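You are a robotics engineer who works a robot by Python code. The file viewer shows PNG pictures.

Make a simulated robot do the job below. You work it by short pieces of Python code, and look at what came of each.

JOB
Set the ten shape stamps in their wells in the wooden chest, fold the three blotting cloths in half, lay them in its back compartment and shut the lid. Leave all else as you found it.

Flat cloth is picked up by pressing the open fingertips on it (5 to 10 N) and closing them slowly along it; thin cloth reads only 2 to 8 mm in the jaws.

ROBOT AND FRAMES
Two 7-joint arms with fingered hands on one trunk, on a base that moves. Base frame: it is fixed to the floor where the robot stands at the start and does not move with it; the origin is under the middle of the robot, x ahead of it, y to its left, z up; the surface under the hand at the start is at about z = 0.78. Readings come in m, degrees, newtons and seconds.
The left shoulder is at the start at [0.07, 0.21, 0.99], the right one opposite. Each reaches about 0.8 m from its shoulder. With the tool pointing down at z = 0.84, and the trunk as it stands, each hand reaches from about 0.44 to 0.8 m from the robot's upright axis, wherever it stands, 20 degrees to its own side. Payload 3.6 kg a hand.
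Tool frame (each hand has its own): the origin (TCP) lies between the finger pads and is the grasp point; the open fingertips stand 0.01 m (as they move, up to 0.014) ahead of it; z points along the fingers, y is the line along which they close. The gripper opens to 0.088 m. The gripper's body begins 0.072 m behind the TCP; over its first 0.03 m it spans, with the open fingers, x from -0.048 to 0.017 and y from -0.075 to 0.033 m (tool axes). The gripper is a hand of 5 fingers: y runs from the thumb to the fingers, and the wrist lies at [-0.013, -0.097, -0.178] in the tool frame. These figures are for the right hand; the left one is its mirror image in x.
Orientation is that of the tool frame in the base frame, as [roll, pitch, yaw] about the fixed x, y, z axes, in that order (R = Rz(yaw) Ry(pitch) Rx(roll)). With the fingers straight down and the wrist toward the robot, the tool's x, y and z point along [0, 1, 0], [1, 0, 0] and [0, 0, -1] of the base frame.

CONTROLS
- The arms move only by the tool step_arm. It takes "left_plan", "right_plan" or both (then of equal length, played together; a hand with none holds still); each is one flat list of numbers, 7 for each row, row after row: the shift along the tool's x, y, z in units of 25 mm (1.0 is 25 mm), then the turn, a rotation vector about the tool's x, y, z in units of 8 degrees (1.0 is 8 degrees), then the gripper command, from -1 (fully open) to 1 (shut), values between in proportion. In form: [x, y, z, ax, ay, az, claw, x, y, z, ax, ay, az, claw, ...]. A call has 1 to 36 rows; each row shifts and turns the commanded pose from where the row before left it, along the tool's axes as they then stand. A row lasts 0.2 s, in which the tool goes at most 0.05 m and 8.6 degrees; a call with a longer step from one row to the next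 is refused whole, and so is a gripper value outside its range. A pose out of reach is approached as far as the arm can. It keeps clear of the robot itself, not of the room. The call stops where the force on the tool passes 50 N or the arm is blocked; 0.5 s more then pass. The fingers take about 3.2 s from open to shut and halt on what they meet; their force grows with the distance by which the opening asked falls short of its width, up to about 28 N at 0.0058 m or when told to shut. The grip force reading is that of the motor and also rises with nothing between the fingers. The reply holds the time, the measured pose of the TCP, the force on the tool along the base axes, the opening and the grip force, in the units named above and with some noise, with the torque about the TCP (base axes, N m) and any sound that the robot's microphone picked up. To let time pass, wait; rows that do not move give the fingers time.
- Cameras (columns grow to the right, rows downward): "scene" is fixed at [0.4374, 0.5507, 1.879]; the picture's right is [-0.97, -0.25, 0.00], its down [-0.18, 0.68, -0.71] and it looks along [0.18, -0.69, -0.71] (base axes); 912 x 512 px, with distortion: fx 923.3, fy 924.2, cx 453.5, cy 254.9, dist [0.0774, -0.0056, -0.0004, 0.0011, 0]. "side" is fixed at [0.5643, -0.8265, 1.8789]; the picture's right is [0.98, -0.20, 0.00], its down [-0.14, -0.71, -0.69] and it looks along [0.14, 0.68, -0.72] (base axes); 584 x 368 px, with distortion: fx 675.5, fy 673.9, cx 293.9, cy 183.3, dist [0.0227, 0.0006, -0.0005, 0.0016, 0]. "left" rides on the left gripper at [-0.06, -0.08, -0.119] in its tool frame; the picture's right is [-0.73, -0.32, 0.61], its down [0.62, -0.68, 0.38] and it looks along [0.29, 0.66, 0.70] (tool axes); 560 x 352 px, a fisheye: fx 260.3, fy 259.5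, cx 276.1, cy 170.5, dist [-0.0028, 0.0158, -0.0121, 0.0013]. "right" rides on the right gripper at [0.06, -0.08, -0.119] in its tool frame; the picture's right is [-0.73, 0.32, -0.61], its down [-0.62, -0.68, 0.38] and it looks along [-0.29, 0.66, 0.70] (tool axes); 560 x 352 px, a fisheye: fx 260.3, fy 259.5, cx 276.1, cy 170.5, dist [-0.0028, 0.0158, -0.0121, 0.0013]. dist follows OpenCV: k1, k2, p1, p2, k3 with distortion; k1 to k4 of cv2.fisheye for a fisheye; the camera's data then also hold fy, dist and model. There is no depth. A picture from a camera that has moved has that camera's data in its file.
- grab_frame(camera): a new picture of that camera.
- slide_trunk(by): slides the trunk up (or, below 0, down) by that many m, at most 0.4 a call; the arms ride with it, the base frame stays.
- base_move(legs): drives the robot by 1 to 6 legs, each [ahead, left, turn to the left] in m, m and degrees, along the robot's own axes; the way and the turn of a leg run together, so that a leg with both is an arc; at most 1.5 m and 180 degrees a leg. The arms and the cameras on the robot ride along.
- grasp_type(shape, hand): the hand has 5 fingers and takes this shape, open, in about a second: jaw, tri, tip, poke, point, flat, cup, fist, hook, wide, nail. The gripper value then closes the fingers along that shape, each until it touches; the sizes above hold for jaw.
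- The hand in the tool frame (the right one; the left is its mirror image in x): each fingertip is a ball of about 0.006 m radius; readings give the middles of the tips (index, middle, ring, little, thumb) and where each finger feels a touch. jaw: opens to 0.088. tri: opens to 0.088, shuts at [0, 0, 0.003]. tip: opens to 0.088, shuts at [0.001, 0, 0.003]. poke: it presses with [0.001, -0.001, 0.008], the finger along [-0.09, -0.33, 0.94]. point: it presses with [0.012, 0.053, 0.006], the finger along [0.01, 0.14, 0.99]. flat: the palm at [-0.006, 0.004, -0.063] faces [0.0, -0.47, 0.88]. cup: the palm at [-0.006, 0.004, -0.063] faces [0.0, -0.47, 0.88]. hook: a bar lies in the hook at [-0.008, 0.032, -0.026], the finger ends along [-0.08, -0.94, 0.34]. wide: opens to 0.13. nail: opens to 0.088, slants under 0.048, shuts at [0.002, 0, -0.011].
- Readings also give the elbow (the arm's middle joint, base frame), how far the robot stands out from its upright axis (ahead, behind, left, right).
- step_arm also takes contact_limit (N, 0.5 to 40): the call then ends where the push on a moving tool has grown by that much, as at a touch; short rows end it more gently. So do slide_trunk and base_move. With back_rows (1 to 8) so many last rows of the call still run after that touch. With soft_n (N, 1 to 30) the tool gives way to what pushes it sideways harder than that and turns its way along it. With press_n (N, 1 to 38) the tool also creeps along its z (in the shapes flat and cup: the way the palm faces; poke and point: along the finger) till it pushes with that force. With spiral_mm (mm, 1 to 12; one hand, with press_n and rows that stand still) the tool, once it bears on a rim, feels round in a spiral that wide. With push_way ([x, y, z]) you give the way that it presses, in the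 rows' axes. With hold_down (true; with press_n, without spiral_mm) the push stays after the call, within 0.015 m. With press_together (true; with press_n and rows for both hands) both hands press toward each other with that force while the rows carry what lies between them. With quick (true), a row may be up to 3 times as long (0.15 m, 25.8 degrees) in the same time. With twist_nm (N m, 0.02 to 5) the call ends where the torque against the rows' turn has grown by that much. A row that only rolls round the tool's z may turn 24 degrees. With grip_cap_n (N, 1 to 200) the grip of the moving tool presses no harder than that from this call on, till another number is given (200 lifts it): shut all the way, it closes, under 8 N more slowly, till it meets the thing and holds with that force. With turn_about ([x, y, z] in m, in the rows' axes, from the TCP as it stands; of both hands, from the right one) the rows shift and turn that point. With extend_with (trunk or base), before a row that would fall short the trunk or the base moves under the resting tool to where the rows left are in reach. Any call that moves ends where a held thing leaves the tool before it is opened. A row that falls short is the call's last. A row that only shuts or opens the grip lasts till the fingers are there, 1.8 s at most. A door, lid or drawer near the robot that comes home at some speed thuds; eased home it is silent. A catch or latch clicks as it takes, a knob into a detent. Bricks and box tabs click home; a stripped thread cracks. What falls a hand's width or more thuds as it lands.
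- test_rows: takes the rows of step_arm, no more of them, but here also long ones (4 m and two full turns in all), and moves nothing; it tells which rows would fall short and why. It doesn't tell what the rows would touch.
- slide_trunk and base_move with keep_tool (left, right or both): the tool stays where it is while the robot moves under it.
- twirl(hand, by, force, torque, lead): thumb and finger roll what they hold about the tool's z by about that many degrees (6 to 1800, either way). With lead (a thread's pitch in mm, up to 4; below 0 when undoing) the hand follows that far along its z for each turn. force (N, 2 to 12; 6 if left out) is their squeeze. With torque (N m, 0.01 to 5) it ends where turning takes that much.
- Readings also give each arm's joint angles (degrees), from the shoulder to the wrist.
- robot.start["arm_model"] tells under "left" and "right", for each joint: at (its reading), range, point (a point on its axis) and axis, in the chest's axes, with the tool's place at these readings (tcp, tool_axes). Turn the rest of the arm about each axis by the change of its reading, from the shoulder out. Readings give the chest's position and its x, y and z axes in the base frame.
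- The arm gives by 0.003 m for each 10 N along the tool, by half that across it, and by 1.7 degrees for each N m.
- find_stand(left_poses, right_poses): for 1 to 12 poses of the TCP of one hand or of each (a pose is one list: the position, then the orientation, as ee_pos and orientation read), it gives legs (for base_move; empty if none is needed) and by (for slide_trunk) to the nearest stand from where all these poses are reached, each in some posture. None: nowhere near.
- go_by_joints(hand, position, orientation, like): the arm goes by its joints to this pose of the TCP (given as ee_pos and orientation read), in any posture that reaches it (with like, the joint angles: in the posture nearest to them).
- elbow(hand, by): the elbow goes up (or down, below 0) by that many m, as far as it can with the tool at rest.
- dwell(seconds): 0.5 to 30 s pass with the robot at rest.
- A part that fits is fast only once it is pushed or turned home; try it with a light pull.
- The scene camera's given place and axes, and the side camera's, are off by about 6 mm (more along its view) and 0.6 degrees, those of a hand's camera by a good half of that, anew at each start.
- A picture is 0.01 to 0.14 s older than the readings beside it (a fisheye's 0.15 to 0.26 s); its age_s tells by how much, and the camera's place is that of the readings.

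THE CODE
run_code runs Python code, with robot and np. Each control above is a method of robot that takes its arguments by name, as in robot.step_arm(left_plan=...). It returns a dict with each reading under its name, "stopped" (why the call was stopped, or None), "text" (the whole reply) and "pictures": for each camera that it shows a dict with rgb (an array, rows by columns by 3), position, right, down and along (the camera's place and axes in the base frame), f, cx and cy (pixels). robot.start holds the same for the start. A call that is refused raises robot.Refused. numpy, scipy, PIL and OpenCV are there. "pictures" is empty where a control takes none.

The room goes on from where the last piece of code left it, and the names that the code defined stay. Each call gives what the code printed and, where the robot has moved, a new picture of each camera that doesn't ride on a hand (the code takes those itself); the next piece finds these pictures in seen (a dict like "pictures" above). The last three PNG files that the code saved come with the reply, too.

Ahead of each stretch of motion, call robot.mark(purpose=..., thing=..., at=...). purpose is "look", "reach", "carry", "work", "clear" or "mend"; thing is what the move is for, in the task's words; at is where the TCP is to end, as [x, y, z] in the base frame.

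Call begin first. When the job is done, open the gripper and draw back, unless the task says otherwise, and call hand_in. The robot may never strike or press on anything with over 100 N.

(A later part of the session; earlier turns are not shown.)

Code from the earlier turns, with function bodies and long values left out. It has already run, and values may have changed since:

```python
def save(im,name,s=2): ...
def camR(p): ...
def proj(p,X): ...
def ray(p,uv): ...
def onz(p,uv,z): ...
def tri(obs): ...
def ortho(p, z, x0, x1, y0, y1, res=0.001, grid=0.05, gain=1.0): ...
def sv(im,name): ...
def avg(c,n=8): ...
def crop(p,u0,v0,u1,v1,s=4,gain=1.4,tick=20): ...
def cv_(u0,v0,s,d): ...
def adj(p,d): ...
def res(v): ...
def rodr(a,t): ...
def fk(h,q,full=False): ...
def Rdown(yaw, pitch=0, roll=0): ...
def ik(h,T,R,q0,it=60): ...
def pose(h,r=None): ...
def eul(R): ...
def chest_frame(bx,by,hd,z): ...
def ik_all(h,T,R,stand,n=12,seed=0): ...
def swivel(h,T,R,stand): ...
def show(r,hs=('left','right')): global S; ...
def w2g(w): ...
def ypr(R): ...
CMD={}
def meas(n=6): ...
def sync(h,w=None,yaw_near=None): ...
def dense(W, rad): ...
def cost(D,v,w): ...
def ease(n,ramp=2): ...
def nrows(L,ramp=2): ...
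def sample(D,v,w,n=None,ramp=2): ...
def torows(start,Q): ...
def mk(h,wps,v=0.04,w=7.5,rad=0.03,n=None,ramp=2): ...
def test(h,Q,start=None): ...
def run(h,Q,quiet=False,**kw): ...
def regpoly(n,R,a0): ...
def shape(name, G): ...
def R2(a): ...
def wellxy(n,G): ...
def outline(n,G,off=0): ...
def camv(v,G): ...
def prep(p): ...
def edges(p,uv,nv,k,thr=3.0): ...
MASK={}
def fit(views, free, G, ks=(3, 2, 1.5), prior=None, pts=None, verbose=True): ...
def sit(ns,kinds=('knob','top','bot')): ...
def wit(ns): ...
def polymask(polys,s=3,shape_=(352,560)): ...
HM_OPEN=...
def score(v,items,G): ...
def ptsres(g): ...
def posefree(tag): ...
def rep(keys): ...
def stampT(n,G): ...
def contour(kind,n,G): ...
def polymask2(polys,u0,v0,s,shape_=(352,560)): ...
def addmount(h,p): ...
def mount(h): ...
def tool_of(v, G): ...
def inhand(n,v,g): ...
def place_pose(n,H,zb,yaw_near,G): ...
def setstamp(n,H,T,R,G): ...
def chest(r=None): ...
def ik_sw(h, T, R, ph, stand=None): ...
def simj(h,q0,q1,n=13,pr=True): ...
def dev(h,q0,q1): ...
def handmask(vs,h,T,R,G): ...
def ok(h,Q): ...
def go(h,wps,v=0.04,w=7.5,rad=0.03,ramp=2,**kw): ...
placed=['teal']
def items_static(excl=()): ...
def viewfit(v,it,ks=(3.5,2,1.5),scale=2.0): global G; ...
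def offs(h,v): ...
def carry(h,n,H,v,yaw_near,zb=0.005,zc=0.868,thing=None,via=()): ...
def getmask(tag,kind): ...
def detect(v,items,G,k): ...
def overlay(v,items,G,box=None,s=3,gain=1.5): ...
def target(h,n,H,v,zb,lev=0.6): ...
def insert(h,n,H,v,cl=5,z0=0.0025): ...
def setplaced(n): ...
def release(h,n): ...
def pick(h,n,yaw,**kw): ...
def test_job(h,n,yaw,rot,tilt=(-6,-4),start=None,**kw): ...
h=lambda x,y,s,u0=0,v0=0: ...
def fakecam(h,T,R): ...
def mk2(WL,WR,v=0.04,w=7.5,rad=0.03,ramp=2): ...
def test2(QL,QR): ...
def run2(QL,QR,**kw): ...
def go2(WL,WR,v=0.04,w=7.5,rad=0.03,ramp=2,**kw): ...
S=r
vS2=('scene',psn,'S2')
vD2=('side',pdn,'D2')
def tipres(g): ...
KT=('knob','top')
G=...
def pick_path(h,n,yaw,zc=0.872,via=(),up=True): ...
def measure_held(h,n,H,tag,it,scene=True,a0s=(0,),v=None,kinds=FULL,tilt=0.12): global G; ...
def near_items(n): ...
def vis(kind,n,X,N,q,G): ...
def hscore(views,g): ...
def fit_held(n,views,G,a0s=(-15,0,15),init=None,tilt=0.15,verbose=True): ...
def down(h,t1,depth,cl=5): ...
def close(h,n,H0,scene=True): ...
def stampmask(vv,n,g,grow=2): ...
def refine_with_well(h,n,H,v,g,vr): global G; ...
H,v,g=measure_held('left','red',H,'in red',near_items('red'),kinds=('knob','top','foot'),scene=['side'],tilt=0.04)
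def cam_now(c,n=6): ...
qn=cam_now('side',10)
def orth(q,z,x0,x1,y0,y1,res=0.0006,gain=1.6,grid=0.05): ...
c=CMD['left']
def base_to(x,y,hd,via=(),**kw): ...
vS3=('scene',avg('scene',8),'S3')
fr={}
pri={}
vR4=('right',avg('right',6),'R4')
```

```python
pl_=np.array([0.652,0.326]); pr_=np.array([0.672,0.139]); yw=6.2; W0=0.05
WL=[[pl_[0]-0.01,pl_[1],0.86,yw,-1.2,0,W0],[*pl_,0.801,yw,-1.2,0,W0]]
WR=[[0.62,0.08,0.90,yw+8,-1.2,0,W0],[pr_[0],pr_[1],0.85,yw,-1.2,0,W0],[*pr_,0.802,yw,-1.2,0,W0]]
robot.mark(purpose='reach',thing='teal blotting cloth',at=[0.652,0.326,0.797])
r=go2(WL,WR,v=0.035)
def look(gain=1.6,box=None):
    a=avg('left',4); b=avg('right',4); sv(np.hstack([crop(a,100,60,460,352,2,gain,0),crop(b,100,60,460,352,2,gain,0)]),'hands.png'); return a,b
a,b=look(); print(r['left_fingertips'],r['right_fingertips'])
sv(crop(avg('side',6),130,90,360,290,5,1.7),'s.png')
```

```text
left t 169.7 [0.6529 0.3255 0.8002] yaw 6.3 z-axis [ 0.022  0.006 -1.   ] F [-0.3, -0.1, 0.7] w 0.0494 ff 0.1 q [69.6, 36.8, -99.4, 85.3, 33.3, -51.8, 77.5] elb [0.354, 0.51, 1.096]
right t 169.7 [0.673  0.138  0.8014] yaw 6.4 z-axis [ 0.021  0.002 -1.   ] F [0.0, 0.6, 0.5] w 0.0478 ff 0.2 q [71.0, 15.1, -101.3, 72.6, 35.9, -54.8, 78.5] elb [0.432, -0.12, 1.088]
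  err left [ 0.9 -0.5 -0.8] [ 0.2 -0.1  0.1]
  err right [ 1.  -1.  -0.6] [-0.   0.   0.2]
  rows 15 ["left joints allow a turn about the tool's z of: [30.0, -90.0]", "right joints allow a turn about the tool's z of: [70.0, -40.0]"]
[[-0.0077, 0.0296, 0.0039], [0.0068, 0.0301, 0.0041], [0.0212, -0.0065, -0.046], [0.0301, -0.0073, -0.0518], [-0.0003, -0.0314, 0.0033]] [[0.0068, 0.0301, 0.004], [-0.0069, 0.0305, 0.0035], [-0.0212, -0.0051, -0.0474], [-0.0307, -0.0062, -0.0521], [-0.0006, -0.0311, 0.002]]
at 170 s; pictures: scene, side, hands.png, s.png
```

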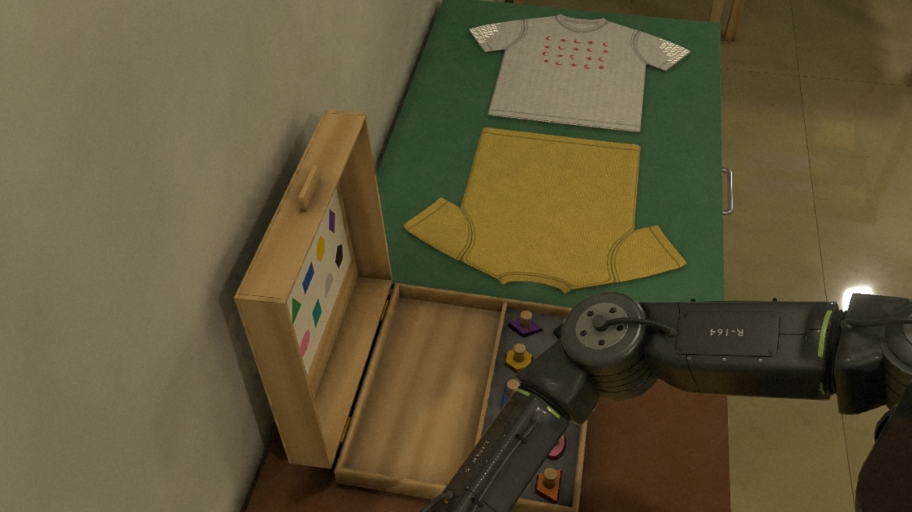

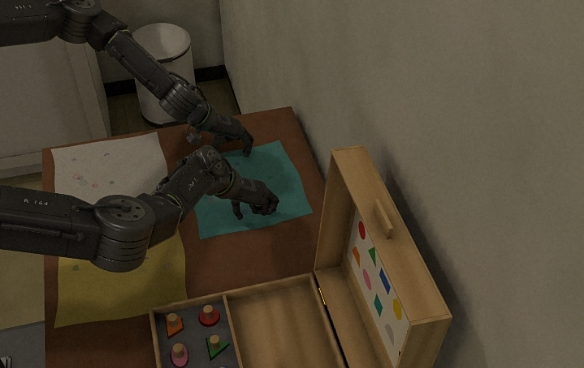

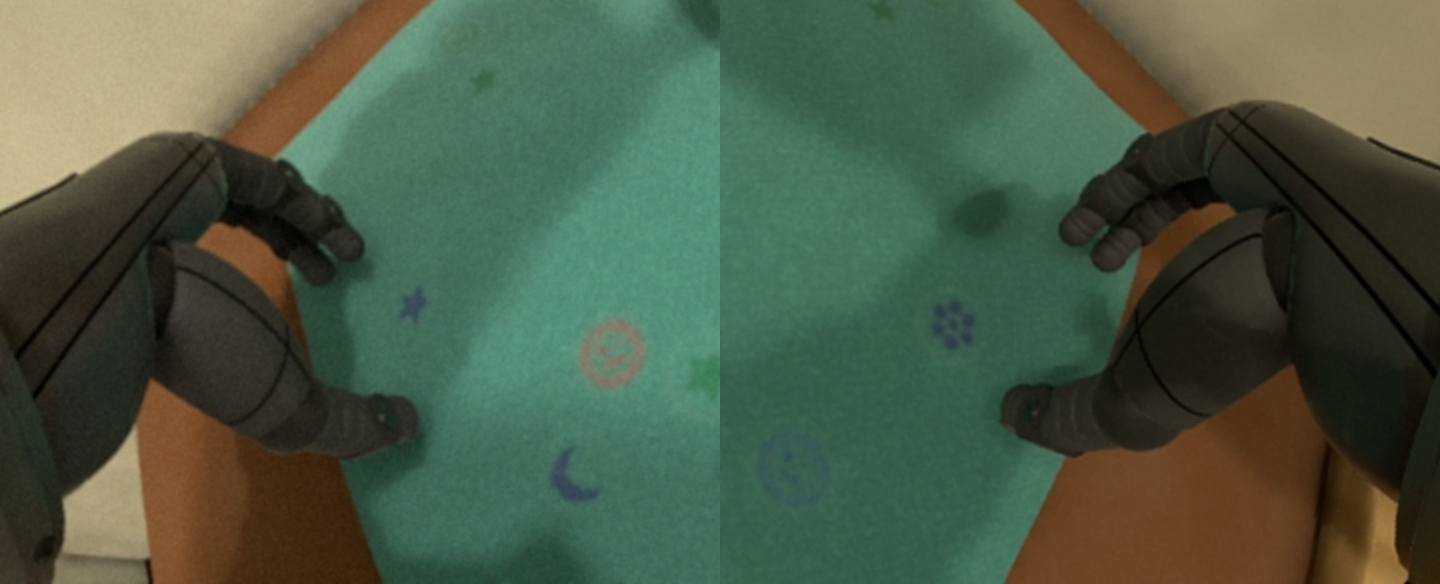

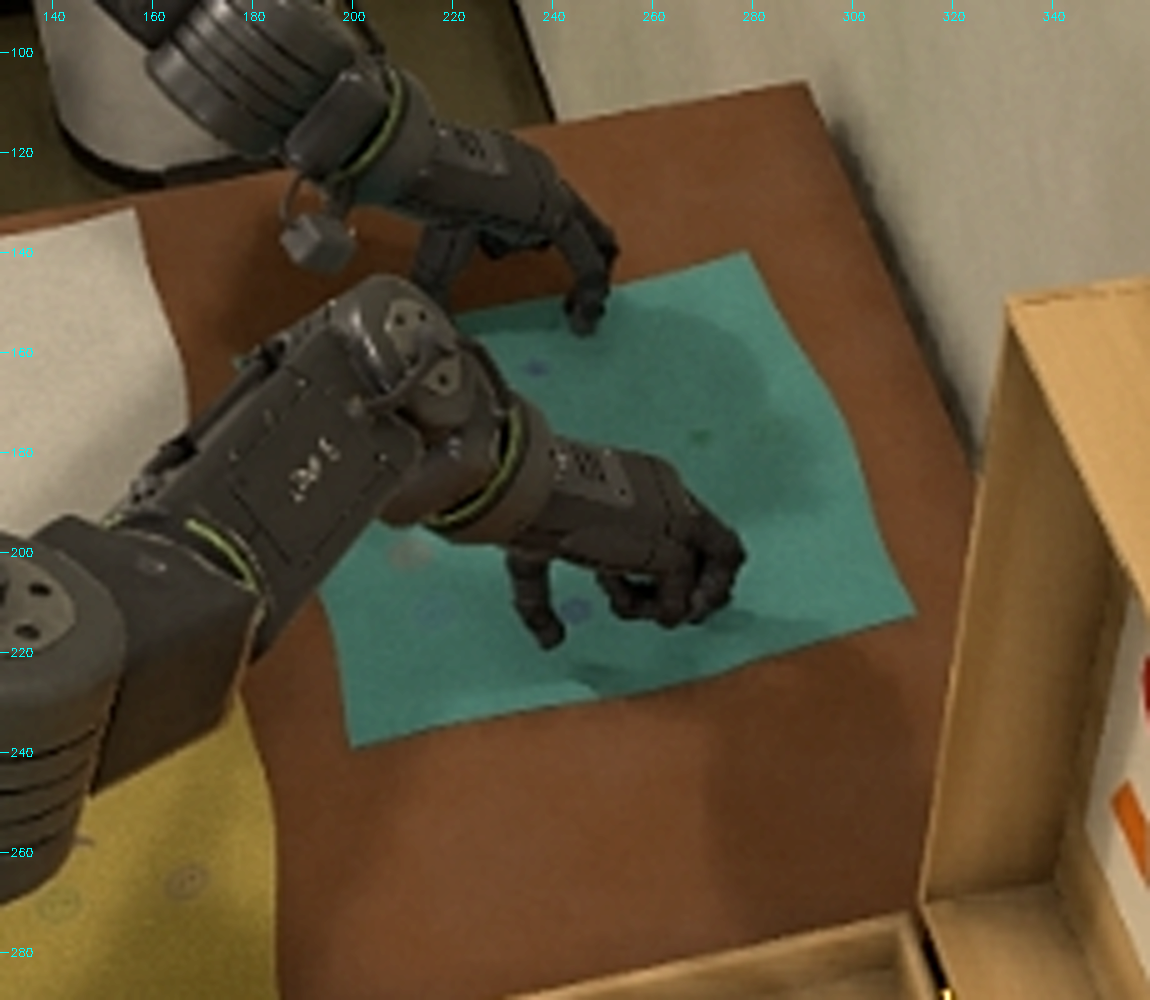

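```python
import inspect
print(CMD)
print(S['text'])
look()
```

```text
{'right': array([ 0.672,  0.139,  0.802,  6.2  , -1.2  ,  0.   ,  0.05 ]), 'left': array([ 0.652,  0.326,  0.801,  6.2  , -1.2  ,  0.   ,  0.05 ])}
t: 169.7
left_ee_pos: [0.6529, 0.3255, 0.8002]
left_orientation: [178.7, -0.2, 96.3]
left_ft_force: [-0.3, -0.1, 0.7]
left_wrist_torque: [0.03, 0.03, 0.04]
left_width: 0.0494
left_finger_force: 0.1
left_shape: tri
left_fingertips: [[-0.0077, 0.0296, 0.0039], [0.0068, 0.0301, 0.0041], [0.0212, -0.0065, -0.046], [0.0301, -0.0073, -0.0518], [-0.0003, -0.0314, 0.0033]]
left_joint angles: [69.6, 36.8, -99.4, 85.3, 33.3, -51.8, 77.5]
left_elbow: [0.354, 0.51, 1.096]
right_ee_pos: [0.673, 0.138, 0.8014]
right_orientation: [178.8, 0.0, 96.4]
right_ft_force: [0.0, 0.6, 0.5]
right_wrist_torque: [-0.07, 0.01, -0.03]
right_width: 0.0478
right_finger_force: 0.2
right_shape: tri
right_fingertips: [[0.0068, 0.0301, 0.004], [-0.0069, 0.0305, 0.0035], [-0.0212, -0.0051, -0.0474], [-0.0307, -0.0062, -0.0521], [-0.0006, -0.0311, 0.002]]
right_joint angles: [71.0, 15.1, -101.3, 72.6, 35.9, -54.8, 78.5]
right_elbow: [0.432, -0.12, 1.088]
left joints allow a turn about the tool's z of: [30.0, -90.0]
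right joints allow a turn about the tool's z of: [70.0, -40.0]
trunk travel left (down, up): [-0.728, 0.212]
robot x, y, heading: [0.0611, 0.1245, 3.7]
stands out: [0.67, 0.27, 0.44, 0.33]
chest position: [0.0659, 0.122, 1.1918]
chest axes: [[0.9982, 0.0594, -0.0035], [-0.0594, 0.9982, -0.0005], [0.0035, 0.0007, 1.0]]
at 170 s; pictures: hands.png
```

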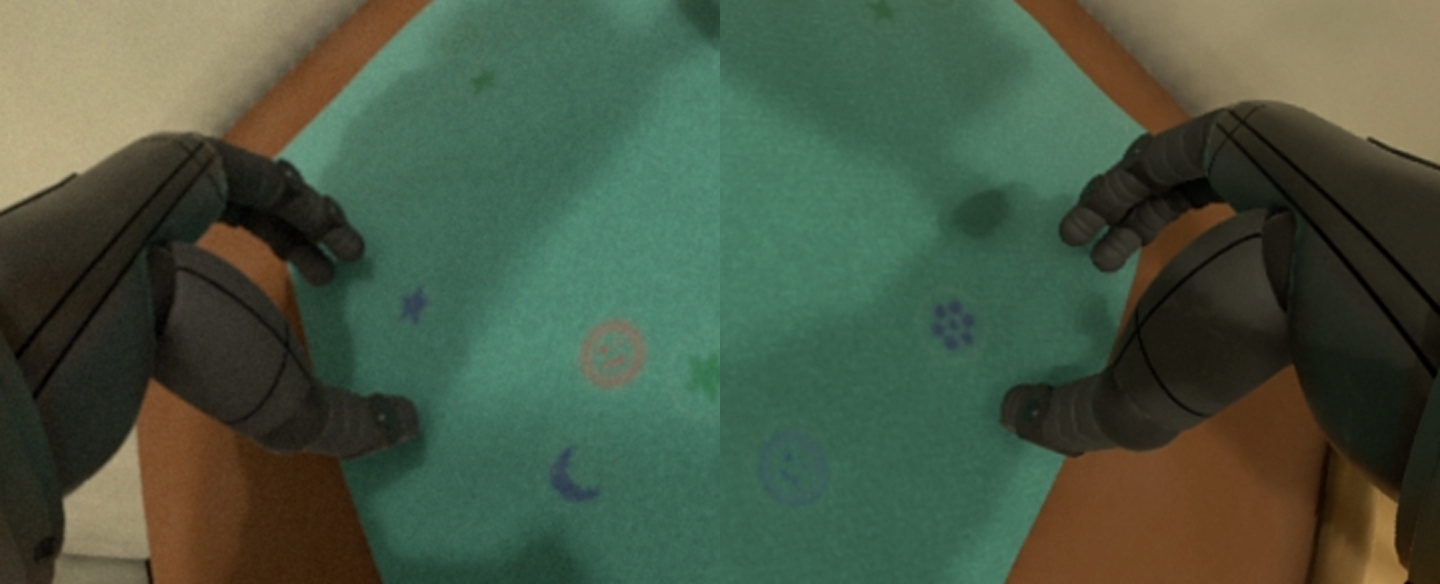

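```python
robot.mark(purpose='work',thing='teal blotting cloth',at=[0.653,0.326,0.796])
g=w2g(0.05)
rows=[0,0,0,0,0,0,g]*5
r=robot.step_arm(left_plan=rows,right_plan=rows,press_n=7,grip_cap_n=20)
show(r); print(r['text'])
look()
```

```text
left t 171.2 [0.653  0.3252 0.7908] yaw 6.3 z-axis [ 0.02   0.006 -1.   ] F [0.6, -0.4, 4.8] w 0.0494 ff 0.1 q [68.5, 36.0, -99.3, 83.6, 32.6, -50.8, 77.5] elb [0.354, 0.507, 1.09]
right t 171.2 [0.6728 0.1379 0.7914] yaw 6.4 z-axis [ 0.021  0.002 -1.   ] F [0.2, 0.1, 0.7] w 0.0481 ff 0.0 q [69.8, 14.4, -101.4, 70.8, 35.1, -53.6, 78.5] elb [0.43, -0.117, 1.082]
t: 171.2
left_ee_pos: [0.653, 0.3252, 0.7908]
left_orientation: [178.8, -0.2, 96.3]
left_ft_force: [0.6, -0.4, 4.8]
left_mean force: [0.28, -0.13, 1.44]
left_wrist_torque: [0.0, 0.22, 0.03]
left_width: 0.0494
left_finger_force: 0.1
left_shape: tri
left_fingertips: [[-0.0077, 0.0296, 0.0039], [0.0068, 0.0301, 0.0041], [0.0212, -0.0065, -0.046], [0.0301, -0.0073, -0.0518], [-0.0003, -0.0314, 0.0033]]
left_joint angles: [68.5, 36.0, -99.3, 83.6, 32.6, -50.8, 77.5]
left_elbow: [0.354, 0.507, 1.09]
right_ee_pos: [0.6728, 0.1379, 0.7914]
right_orientation: [178.8, 0.0, 96.4]
right_ft_force: [0.2, 0.1, 0.7]
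right_mean force: [0.16, 0.38, 0.48]
right_wrist_torque: [-0.04, 0.04, -0.01]
right_width: 0.0481
right_finger_force: 0.0
right_shape: tri
right_fingertips: [[0.0068, 0.0301, 0.004], [-0.0069, 0.0305, 0.0035], [-0.0212, -0.0051, -0.0474], [-0.0307, -0.0062, -0.0521], [-0.0006, -0.0311, 0.002]]
right_joint angles: [69.8, 14.4, -101.4, 70.8, 35.1, -53.6, 78.5]
right_elbow: [0.43, -0.117, 1.082]
left joints allow a turn about the tool's z of: [30.0, -90.0]
right joints allow a turn about the tool's z of: [60.0, -30.0]
trunk travel left (down, up): [-0.728, 0.212]
robot x, y, heading: [0.0611, 0.1245, 3.7]
stands out: [0.67, 0.27, 0.44, 0.33]
chest position: [0.0652, 0.1217, 1.1919]
chest axes: [[0.9982, 0.0593, -0.0029], [-0.0593, 0.9982, -0.0003], [0.0028, 0.0005, 1.0]]
at 171 s; pictures: scene, side, hands.png
```

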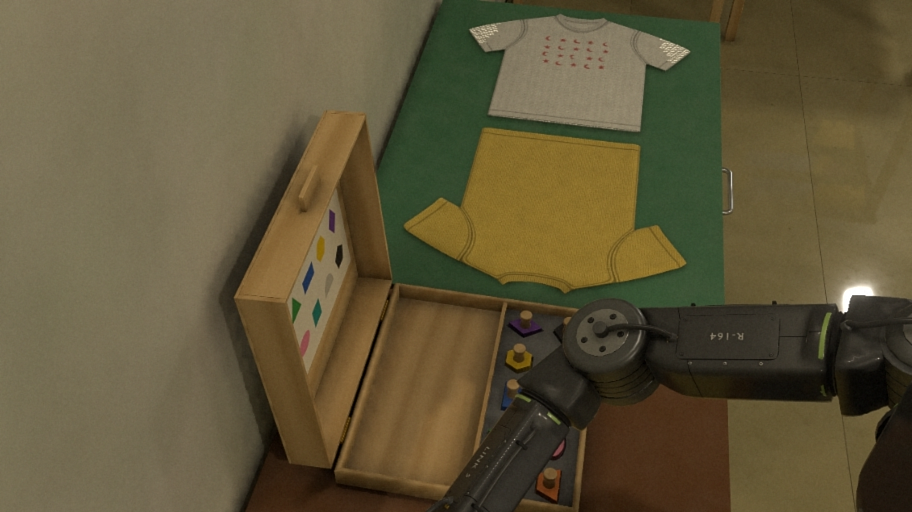

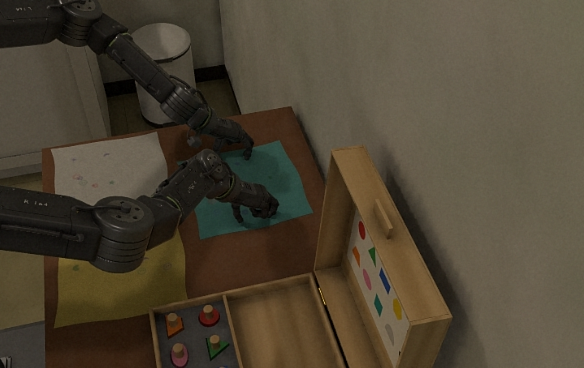

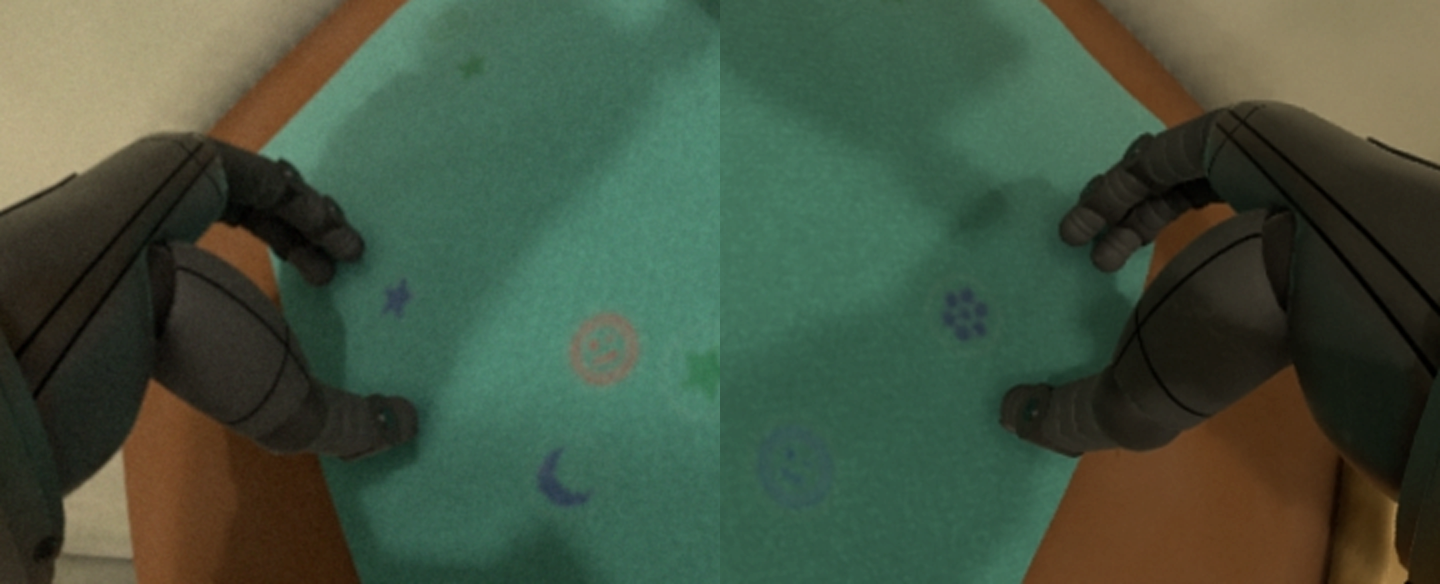

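```python
g=w2g(0.05)
L=[0,0,0,0.6/8,0,0,g]*2+[0,0,0,0,0,0,g]*4
R=[0,0,0,0.3/8,0,0,g]*2+[0,0,0,0,0,0,g]*4
r=robot.step_arm(left_plan=L,right_plan=R,press_n=7)
show(r); print('\n'.join(l for l in r['text'].split('\n') if any(k in l for k in ['force','torque','touch','tips','press'])))
```

```text
left t 173.1 [0.6532 0.3246 0.79  ] yaw 6.3 z-axis [ 0.005  0.001 -1.   ] F [-0.1, 1.3, 7.8] w 0.0494 ff 0.0 q [68.6, 35.5, -99.3, 82.4, 34.5, -50.3, 76.1] elb [0.356, 0.504, 1.091]
right t 173.1 [0.6733 0.138  0.7915] yaw 6.5 z-axis [ 0.009  0.001 -1.   ] F [1.9, -1.0, 9.3] w 0.0508 ff 0.1 q [69.8, 14.0, -101.1, 69.5, 36.5, -53.3, 77.0] elb [0.43, -0.114, 1.082]
left_ft_force: [-0.1, 1.3, 7.8]
left_mean force: [0.29, 0.33, 6.29]
left_wrist_torque: [0.01, 0.04, -0.05]
left_finger_force: 0.0
left_fingertips: [[-0.0068, 0.0301, 0.0028], [0.007, 0.0311, 0.0036], [0.0212, -0.0065, -0.046], [0.0301, -0.0073, -0.0518], [0.0009, -0.0322, 0.0027]]
right_ft_force: [1.9, -1.0, 9.3]
right_mean force: [1.47, -0.35, 7.03]
right_wrist_torque: [-0.09, 0.22, 0.02]
right_finger_force: 0.1
right_fingertips: [[0.0068, 0.0301, 0.004], [-0.0074, 0.0302, 0.0045], [-0.0212, -0.0051, -0.0474], [-0.0307, -0.0062, -0.0521], [-0.0011, -0.0308, 0.0031]]
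at 173 s; pictures: scene, side
```

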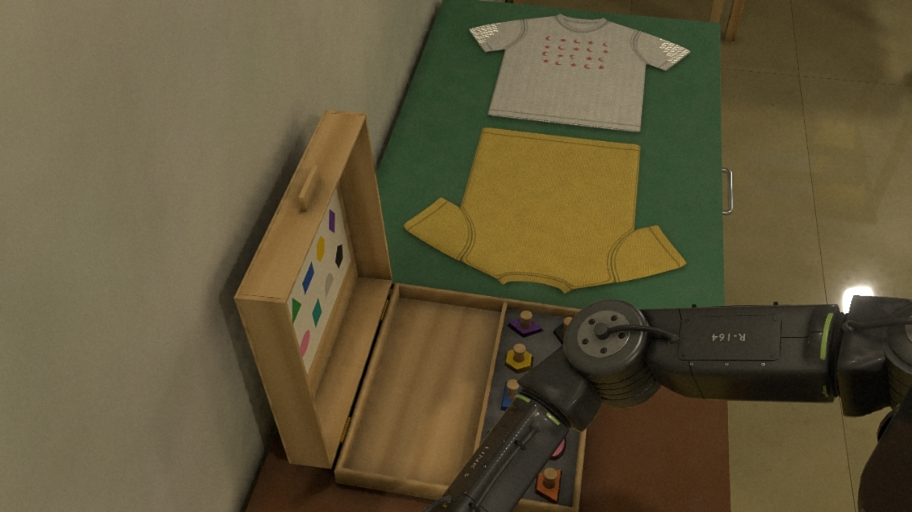

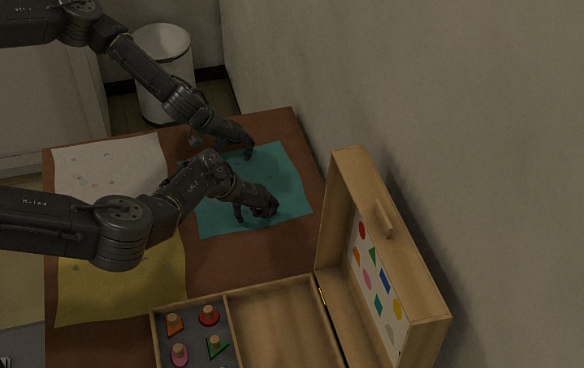

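```python
g=w2g(0.05)
L=[0,0,0,0,0,0,g]*2
R=[0,0,0,0.4/8,0,0,g]*2
ws=list(np.linspace(0.05,0.014,9)[1:])+[0,0,0]
cl=sum([[0,0,0,0,0,0,w2g(w)] for w in ws],[])
r=robot.step_arm(left_plan=L+cl,right_plan=R+cl,press_n=7)
def brief(r): print('\n'.join(l for l in r['text'].split('\n') if any(k in l for k in ['force','torque','touch','tips','press','sound','note'])))
show(r); brief(r)
look()
```

```text
STOPPED: stopped in row 4 (left hand): the held thing left the tool; the commanded pose is now the measured one
left t 174.7 [0.655  0.3243 0.7901] yaw 6.4 z-axis [ 0.005 -0.001 -1.   ] F [0.0, 0.1, 2.6] w 0.0397 ff 0.1 q [68.6, 35.5, -99.1, 82.5, 34.5, -50.5, 76.2] elb [0.356, 0.504, 1.091]
right t 174.7 [0.6742 0.1387 0.7914] yaw 6.4 z-axis [ 0.002  0.    -1.   ] F [-1.5, -0.4, 3.2] w 0.0383 ff 0.0 q [69.9, 13.9, -100.9, 69.5, 37.0, -53.6, 76.7] elb [0.43, -0.114, 1.082]
left_ft_force: [0.0, 0.1, 2.6]
left_mean force: [1.79, -0.18, 5.31]
left_wrist_torque: [0.04, 0.0, 0.02]
left_finger_force: 0.1
left_fingertips: [[-0.0074, 0.0306, 0.003], [0.0066, 0.0267, 0.003], [0.0214, -0.0073, -0.0474], [0.0298, -0.0072, -0.0529], [0.0, -0.0253, 0.002]]
right_ft_force: [-1.5, -0.4, 3.2]
right_mean force: [3.05, 0.9, 6.44]
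right_wrist_torque: [-0.01, -0.03, -0.01]
right_finger_force: 0.0
right_fingertips: [[0.0068, 0.0282, 0.0047], [-0.0072, 0.0265, 0.0031], [-0.0212, -0.0051, -0.0474], [-0.0299, -0.0069, -0.0533], [-0.0002, -0.0258, 0.0032]]
at 175 s; pictures: scene, side, hands.png
```

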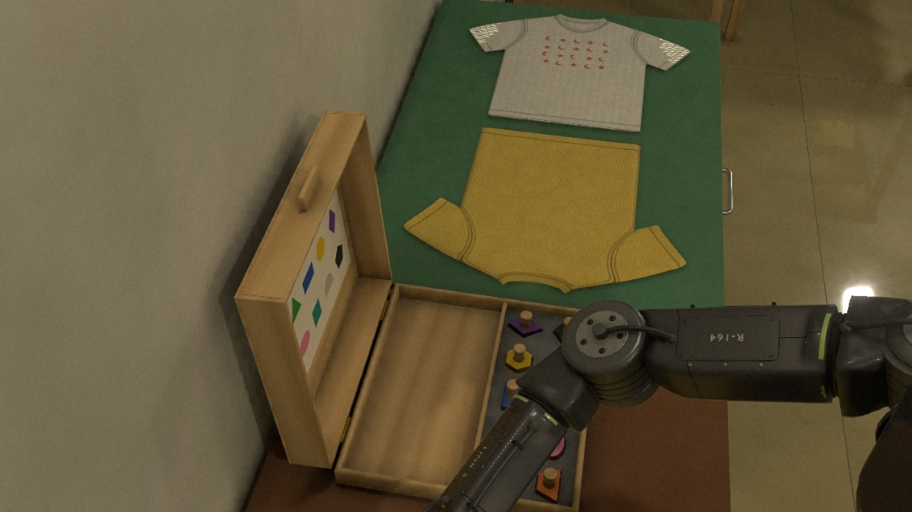

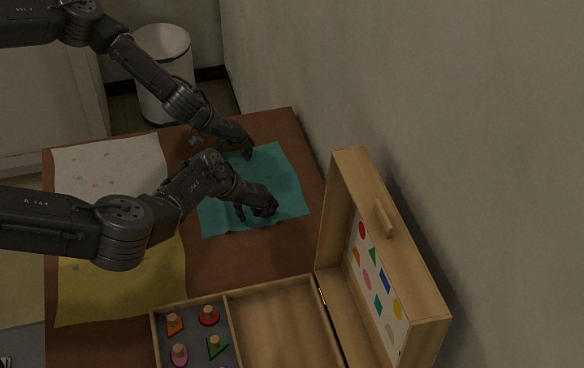

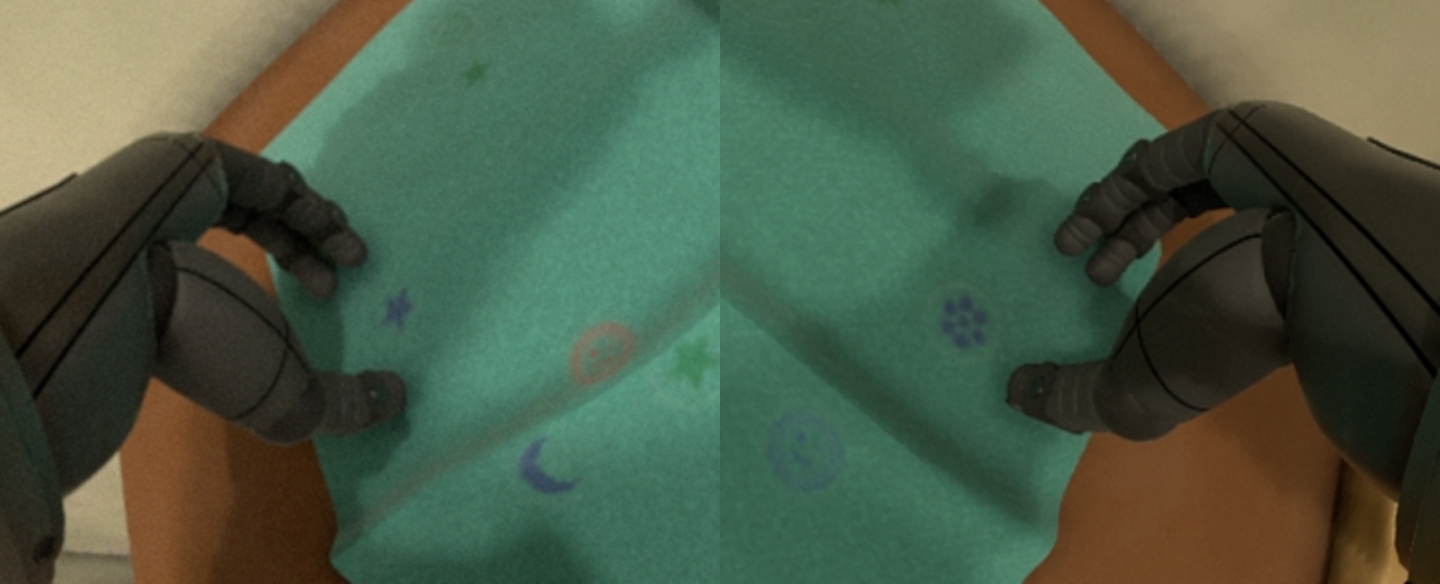

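```python
L=[0,0,0,0,0,0,w2g(0.0397)]*4+[0,0,0,0,0,0,1]*3
R=[0,0,0,0,0,0,w2g(0.0383)]*4+[0,0,0,0,0,0,1]*3
r=robot.step_arm(left_plan=L,right_plan=R,press_n=8)
show(r); brief(r)
look()
```

```text
STOPPED: stopped in row 1 (right hand): the held thing left the tool; the commanded pose is now the measured one
left t 175.9 [0.6559 0.3242 0.7904] yaw 6.4 z-axis [ 0.007 -0.001 -1.   ] F [-0.3, 0.2, 4.0] w 0.0359 ff 0.0 q [68.6, 35.4, -99.0, 82.2, 34.5, -50.4, 76.0] elb [0.356, 0.504, 1.09]
right t 175.9 [0.6762 0.1384 0.7914] yaw 6.3 z-axis [ 0.005  0.001 -1.   ] F [0.0, -0.6, 4.2] w 0.0348 ff 0.0 q [69.8, 13.7, -100.8, 68.9, 36.9, -53.3, 76.5] elb [0.43, -0.113, 1.081]
left_ft_force: [-0.3, 0.2, 4.0]
left_wrist_torque: [0.01, 0.01, 0.0]
left_finger_force: 0.0
left_fingertips: [[-0.0067, 0.0256, 0.0044], [0.0066, 0.0267, 0.003], [0.0206, -0.0057, -0.0473], [0.0298, -0.0072, -0.0529], [0.0001, -0.0236, 0.0027]]
right_ft_force: [0.0, -0.6, 4.2]
right_wrist_torque: [0.02, 0.04, 0.03]
right_finger_force: 0.0
right_fingertips: [[0.0077, 0.025, 0.0042], [-0.0062, 0.0251, 0.003], [-0.0212, -0.0051, -0.0474], [-0.0319, -0.0071, -0.0527], [-0.0003, -0.0247, 0.0036]]
at 176 s; pictures: scene, side, hands.png
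```

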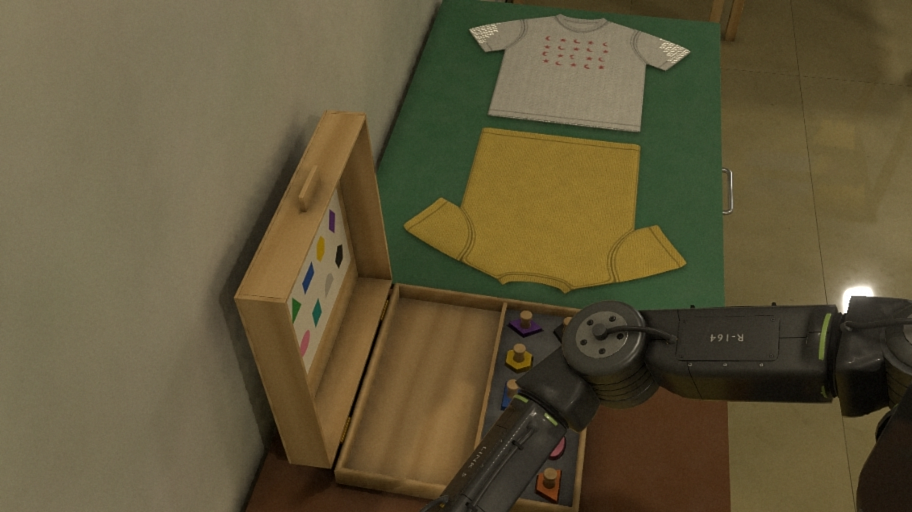

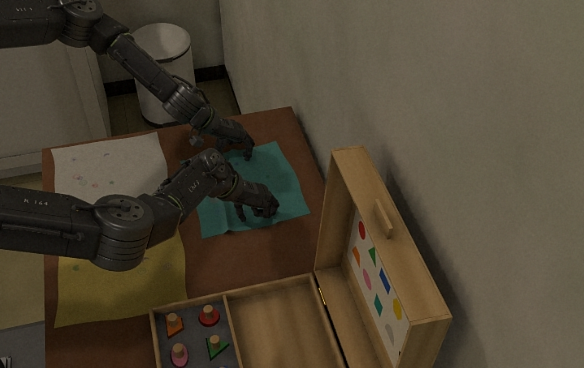

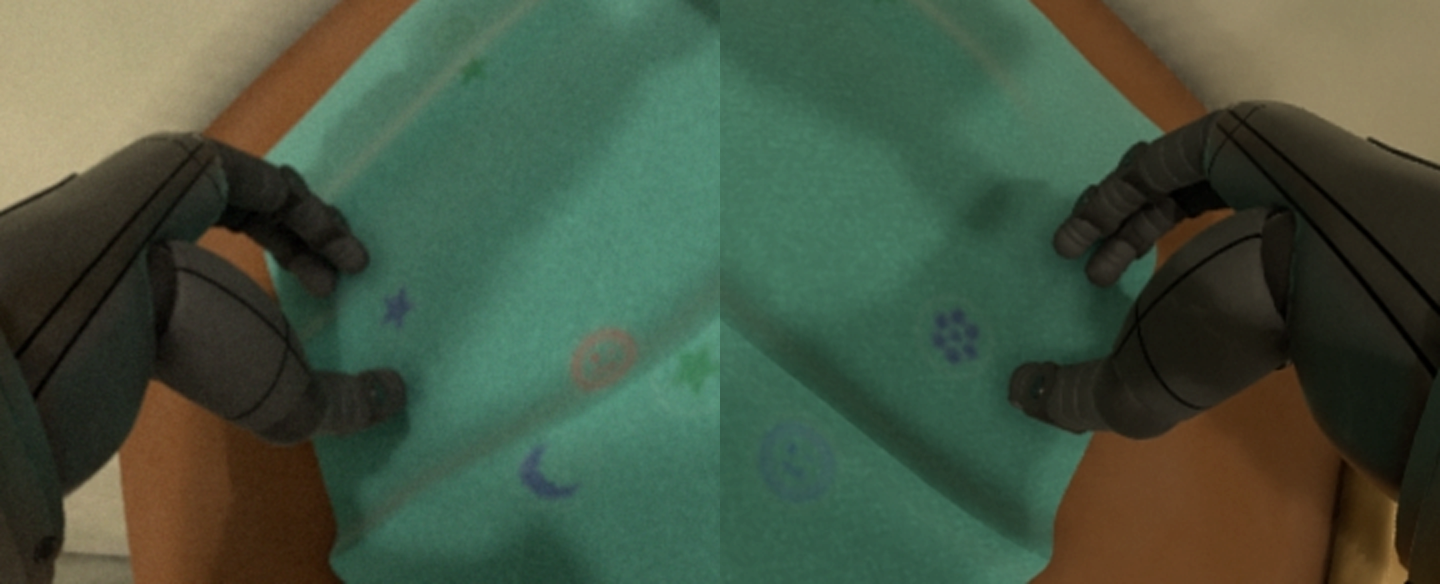

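```python
L=[0,0,0,0,0,0,1]*4
r=robot.step_arm(left_plan=L,right_plan=L,press_n=8)
show(r); brief(r)
look()
```

```text
left t 180.4 [0.656  0.3243 0.7904] yaw 6.5 z-axis [ 0.009 -0.001 -1.   ] F [0.1, 1.0, 9.1] w 0.0019 ff 20.2 q [68.3, 35.3, -98.7, 81.9, 34.3, -50.3, 76.0] elb [0.356, 0.503, 1.089]
right t 180.4 [0.6768 0.1385 0.7917] yaw 6.3 z-axis [ 0.012  0.003 -1.   ] F [2.9, 0.9, 7.7] w 0.0003 ff 19.9 q [69.6, 13.7, -100.7, 68.7, 36.5, -53.1, 76.6] elb [0.43, -0.112, 1.081]
left_ft_force: [0.1, 1.0, 9.1]
left_mean force: [0.23, -0.45, 8.56]
left_wrist_torque: [0.02, 0.01, 0.07]
left_finger_force: 20.2
left_fingertips: [[-0.0067, 0.0093, 0.0041], [0.0076, -0.0078, -0.0039], [0.0219, -0.0035, -0.0552], [0.0307, -0.0054, -0.0587], [-0.005, -0.0034, 0.0002]]
right_ft_force: [2.9, 0.9, 7.7]
right_mean force: [2.83, 1.02, 7.61]
right_wrist_torque: [0.02, -0.06, -0.03]
right_finger_force: 19.9
right_fingertips: [[0.0068, 0.0119, 0.004], [-0.0072, 0.0141, 0.0023], [-0.0206, -0.0047, -0.0544], [-0.0311, -0.0051, -0.0596], [0.0003, 0.0078, -0.0002]]
at 181 s; pictures: scene, side, hands.png
```

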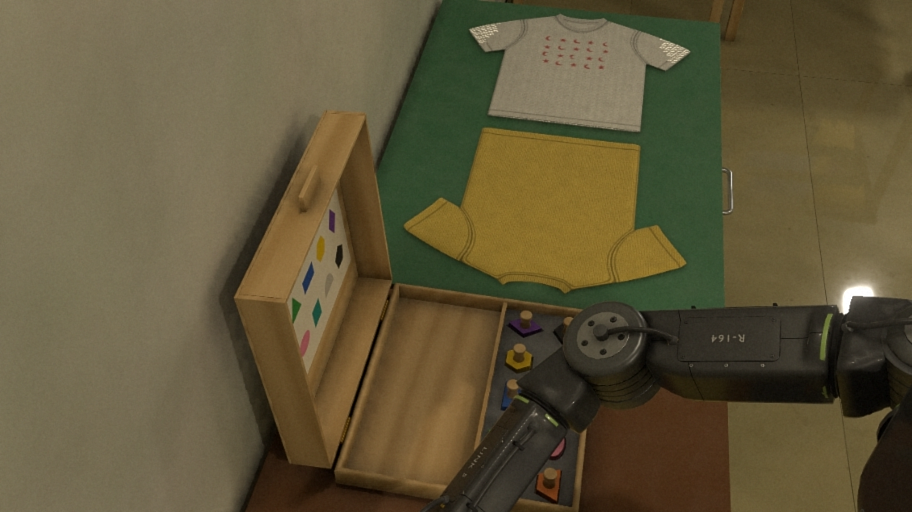

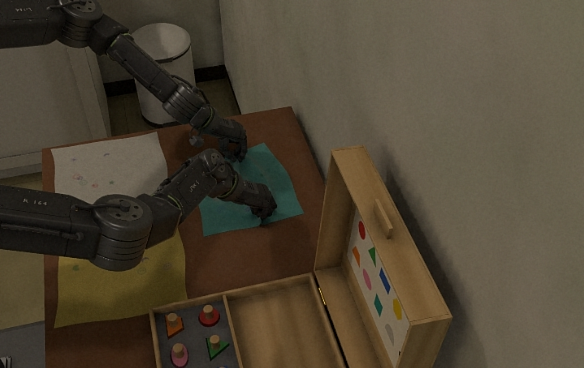

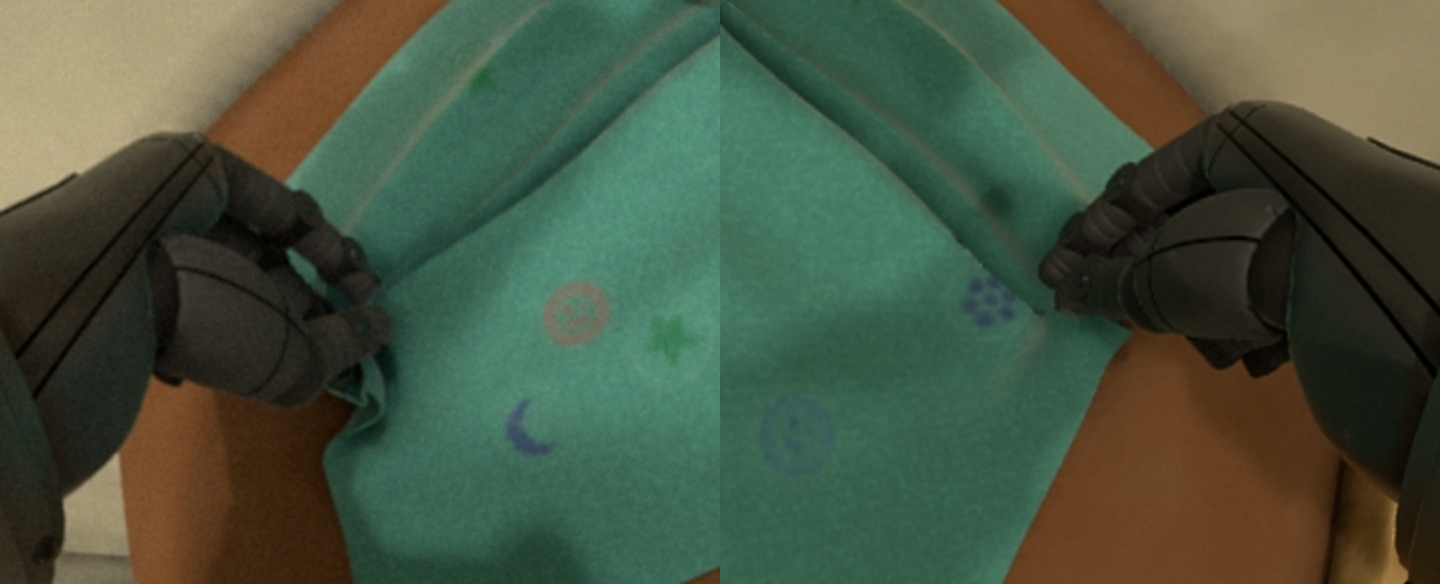

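```python
for h in('left','right'): sync(h,0.0)
print(CMD)
robot.mark(purpose='work',thing='teal blotting cloth',at=[0.656,0.324,0.93])
WL=[CMD['left']+np.array([0,0,0.05,0,0,0,0])]; WR=[CMD['right']+np.array([0,0,0.05,0,0,0,0])]
r=go2(WL,WR,v=0.012); brief(r)
look()
```

```text
{'right': array([ 0.6768,  0.1385,  0.7917,  6.3   , -0.7   ,  0.1   ,  0.    ]), 'left': array([ 0.656 ,  0.3243,  0.7904,  6.5   , -0.5   , -0.1   ,  0.    ])}
left t 182.4 [0.6554 0.3246 0.837 ] yaw 6.4 z-axis [ 0.005 -0.001 -1.   ] F [-0.2, -0.4, -0.2] w 0.0 ff 20.0 q [72.4, 38.5, -96.5, 88.7, 38.4, -55.8, 73.2] elb [0.354, 0.518, 1.1111]
right t 182.4 [0.6763 0.1386 0.8374] yaw 6.4 z-axis [ 0.005  0.001 -1.   ] F [0.1, 0.4, -0.1] w 0.0 ff 20.3 q [73.6, 16.5, -98.1, 75.8, 39.7, -58.8, 74.9] elb [0.436, -0.127, 1.103]
  err left [-0.6  0.3 -3.4] [-0.   0.2 -0.1]
  err right [-0.5  0.1 -4.3] [-0.1  0.4  0.1]
  rows 7 ["left joints allow a turn about the tool's z of: [30.0, -90.0]", "right joints allow a turn about the tool's z of: [70.0, -40.0]"]
left_ft_force: [-0.2, -0.4, -0.2]
left_wrist_torque: [0.04, -0.03, 0.01]
left_finger_force: 20.0
left_fingertips: [[0.0, 0.011, 0.0036], [0.0083, -0.0099, -0.0033], [0.0219, -0.0035, -0.0552], [0.0307, -0.0054, -0.0587], [-0.0018, 0.0, -0.0011]]
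right_ft_force: [0.1, 0.4, -0.1]
right_wrist_torque: [-0.02, 0.0, -0.02]
right_finger_force: 20.3
right_fingertips: [[0.0059, 0.0035, 0.0014], [-0.0079, 0.0152, 0.0018], [-0.0212, -0.0048, -0.0549], [-0.0311, -0.0051, -0.0596], [0.0003, 0.0103, -0.001]]
at 183 s; pictures: scene, side, hands.png
```

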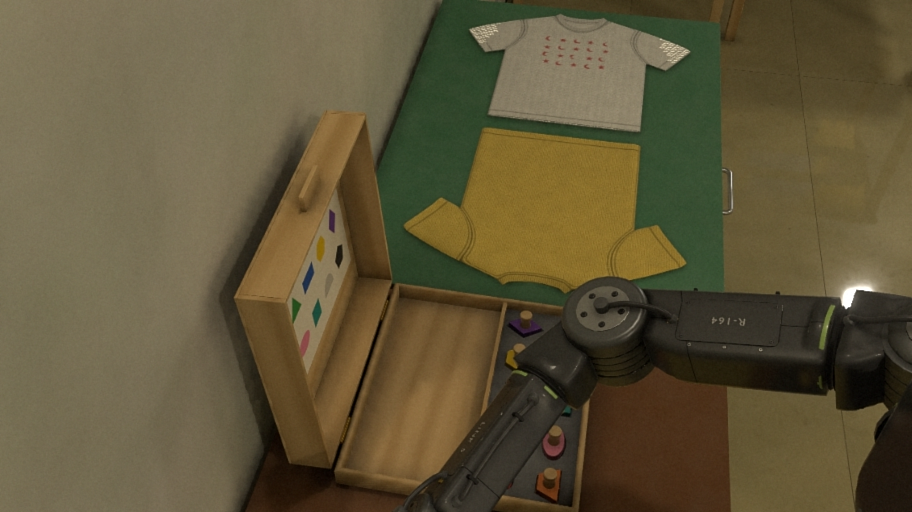

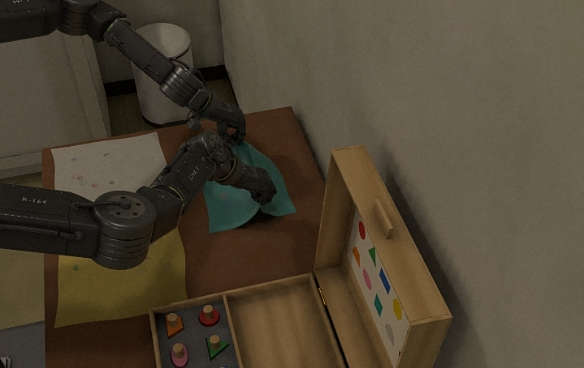

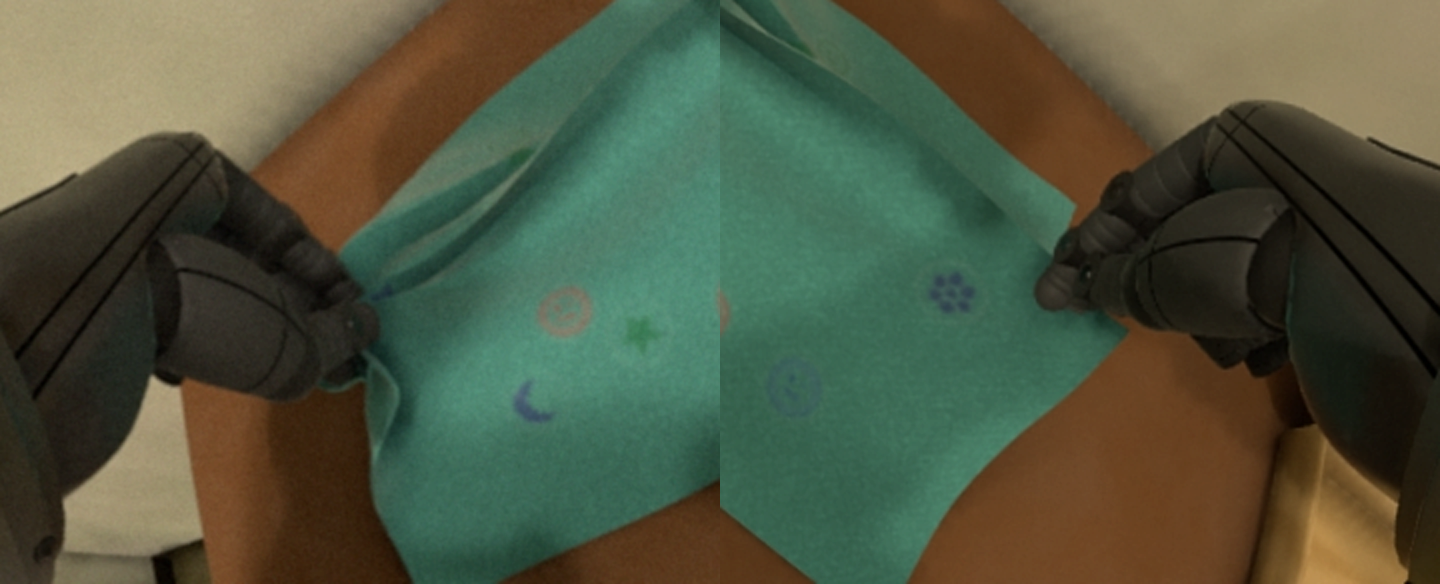

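```python
for h in('left','right'): sync(h,0.0)
WL=[np.r_[CMD['left'][:2],0.945,CMD['left'][3:]]]; WR=[np.r_[CMD['right'][:2],0.945,CMD['right'][3:]]]
r=go2(WL,WR,v=0.02); brief(r)
a=avg('left',4); b=avg('right',4); sv(np.hstack([crop(a,0,0,560,352,1.5,1.6,0),crop(b,0,0,560,352,1.5,1.6,0)]),'hands.png')
sd=avg('side',6); sv(crop(sd,160,60,360,260,4,2.0,20),'side.png')
```

```text
left t 184.8 [0.6555 0.325  0.9449] yaw 6.4 z-axis [ 0.005 -0.001 -1.   ] F [0.0, -0.6, 0.2] w 0.0 ff 19.8 q [82.9, 42.5, -92.5, 97.2, 49.4, -65.7, 67.7] elb [0.351, 0.535, 1.161]
right t 184.8 [0.6762 0.1384 0.9453] yaw 6.3 z-axis [ 0.005  0.001 -1.   ] F [-0.4, 0.7, -0.1] w 0.0 ff 20.2 q [83.5, 20.0, -93.2, 84.9, 49.1, -68.8, 71.0] elb [0.444, -0.145, 1.1569]
  err left [ 0.1  0.4 -0.1] [ 0.  0. -0.]
  err right [-0.1 -0.2  0.3] [-0.   0.  -0.1]
  rows 8 ["left joints allow a turn about the tool's z of: [110.0, -80.0]", "right joints allow a turn about the tool's z of: [70.0, -100.0]"]
left_ft_force: [0.0, -0.6, 0.2]
left_wrist_torque: [0.06, 0.01, 0.04]
left_finger_force: 19.8
left_fingertips: [[-0.0007, 0.0115, 0.004], [0.0083, -0.0099, -0.0033], [0.0219, -0.0035, -0.0552], [0.0307, -0.0054, -0.0587], [-0.0018, 0.0, -0.0011]]
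right_ft_force: [-0.4, 0.7, -0.1]
right_wrist_torque: [-0.06, -0.07, -0.05]
right_finger_force: 20.2
right_fingertips: [[0.0059, 0.0035, 0.0014], [-0.0079, 0.0152, 0.0018], [-0.0212, -0.0048, -0.0549], [-0.0311, -0.0051, -0.0596], [0.0003, 0.0103, -0.001]]
at 186 s; pictures: scene, side, hands.png, side.png
```

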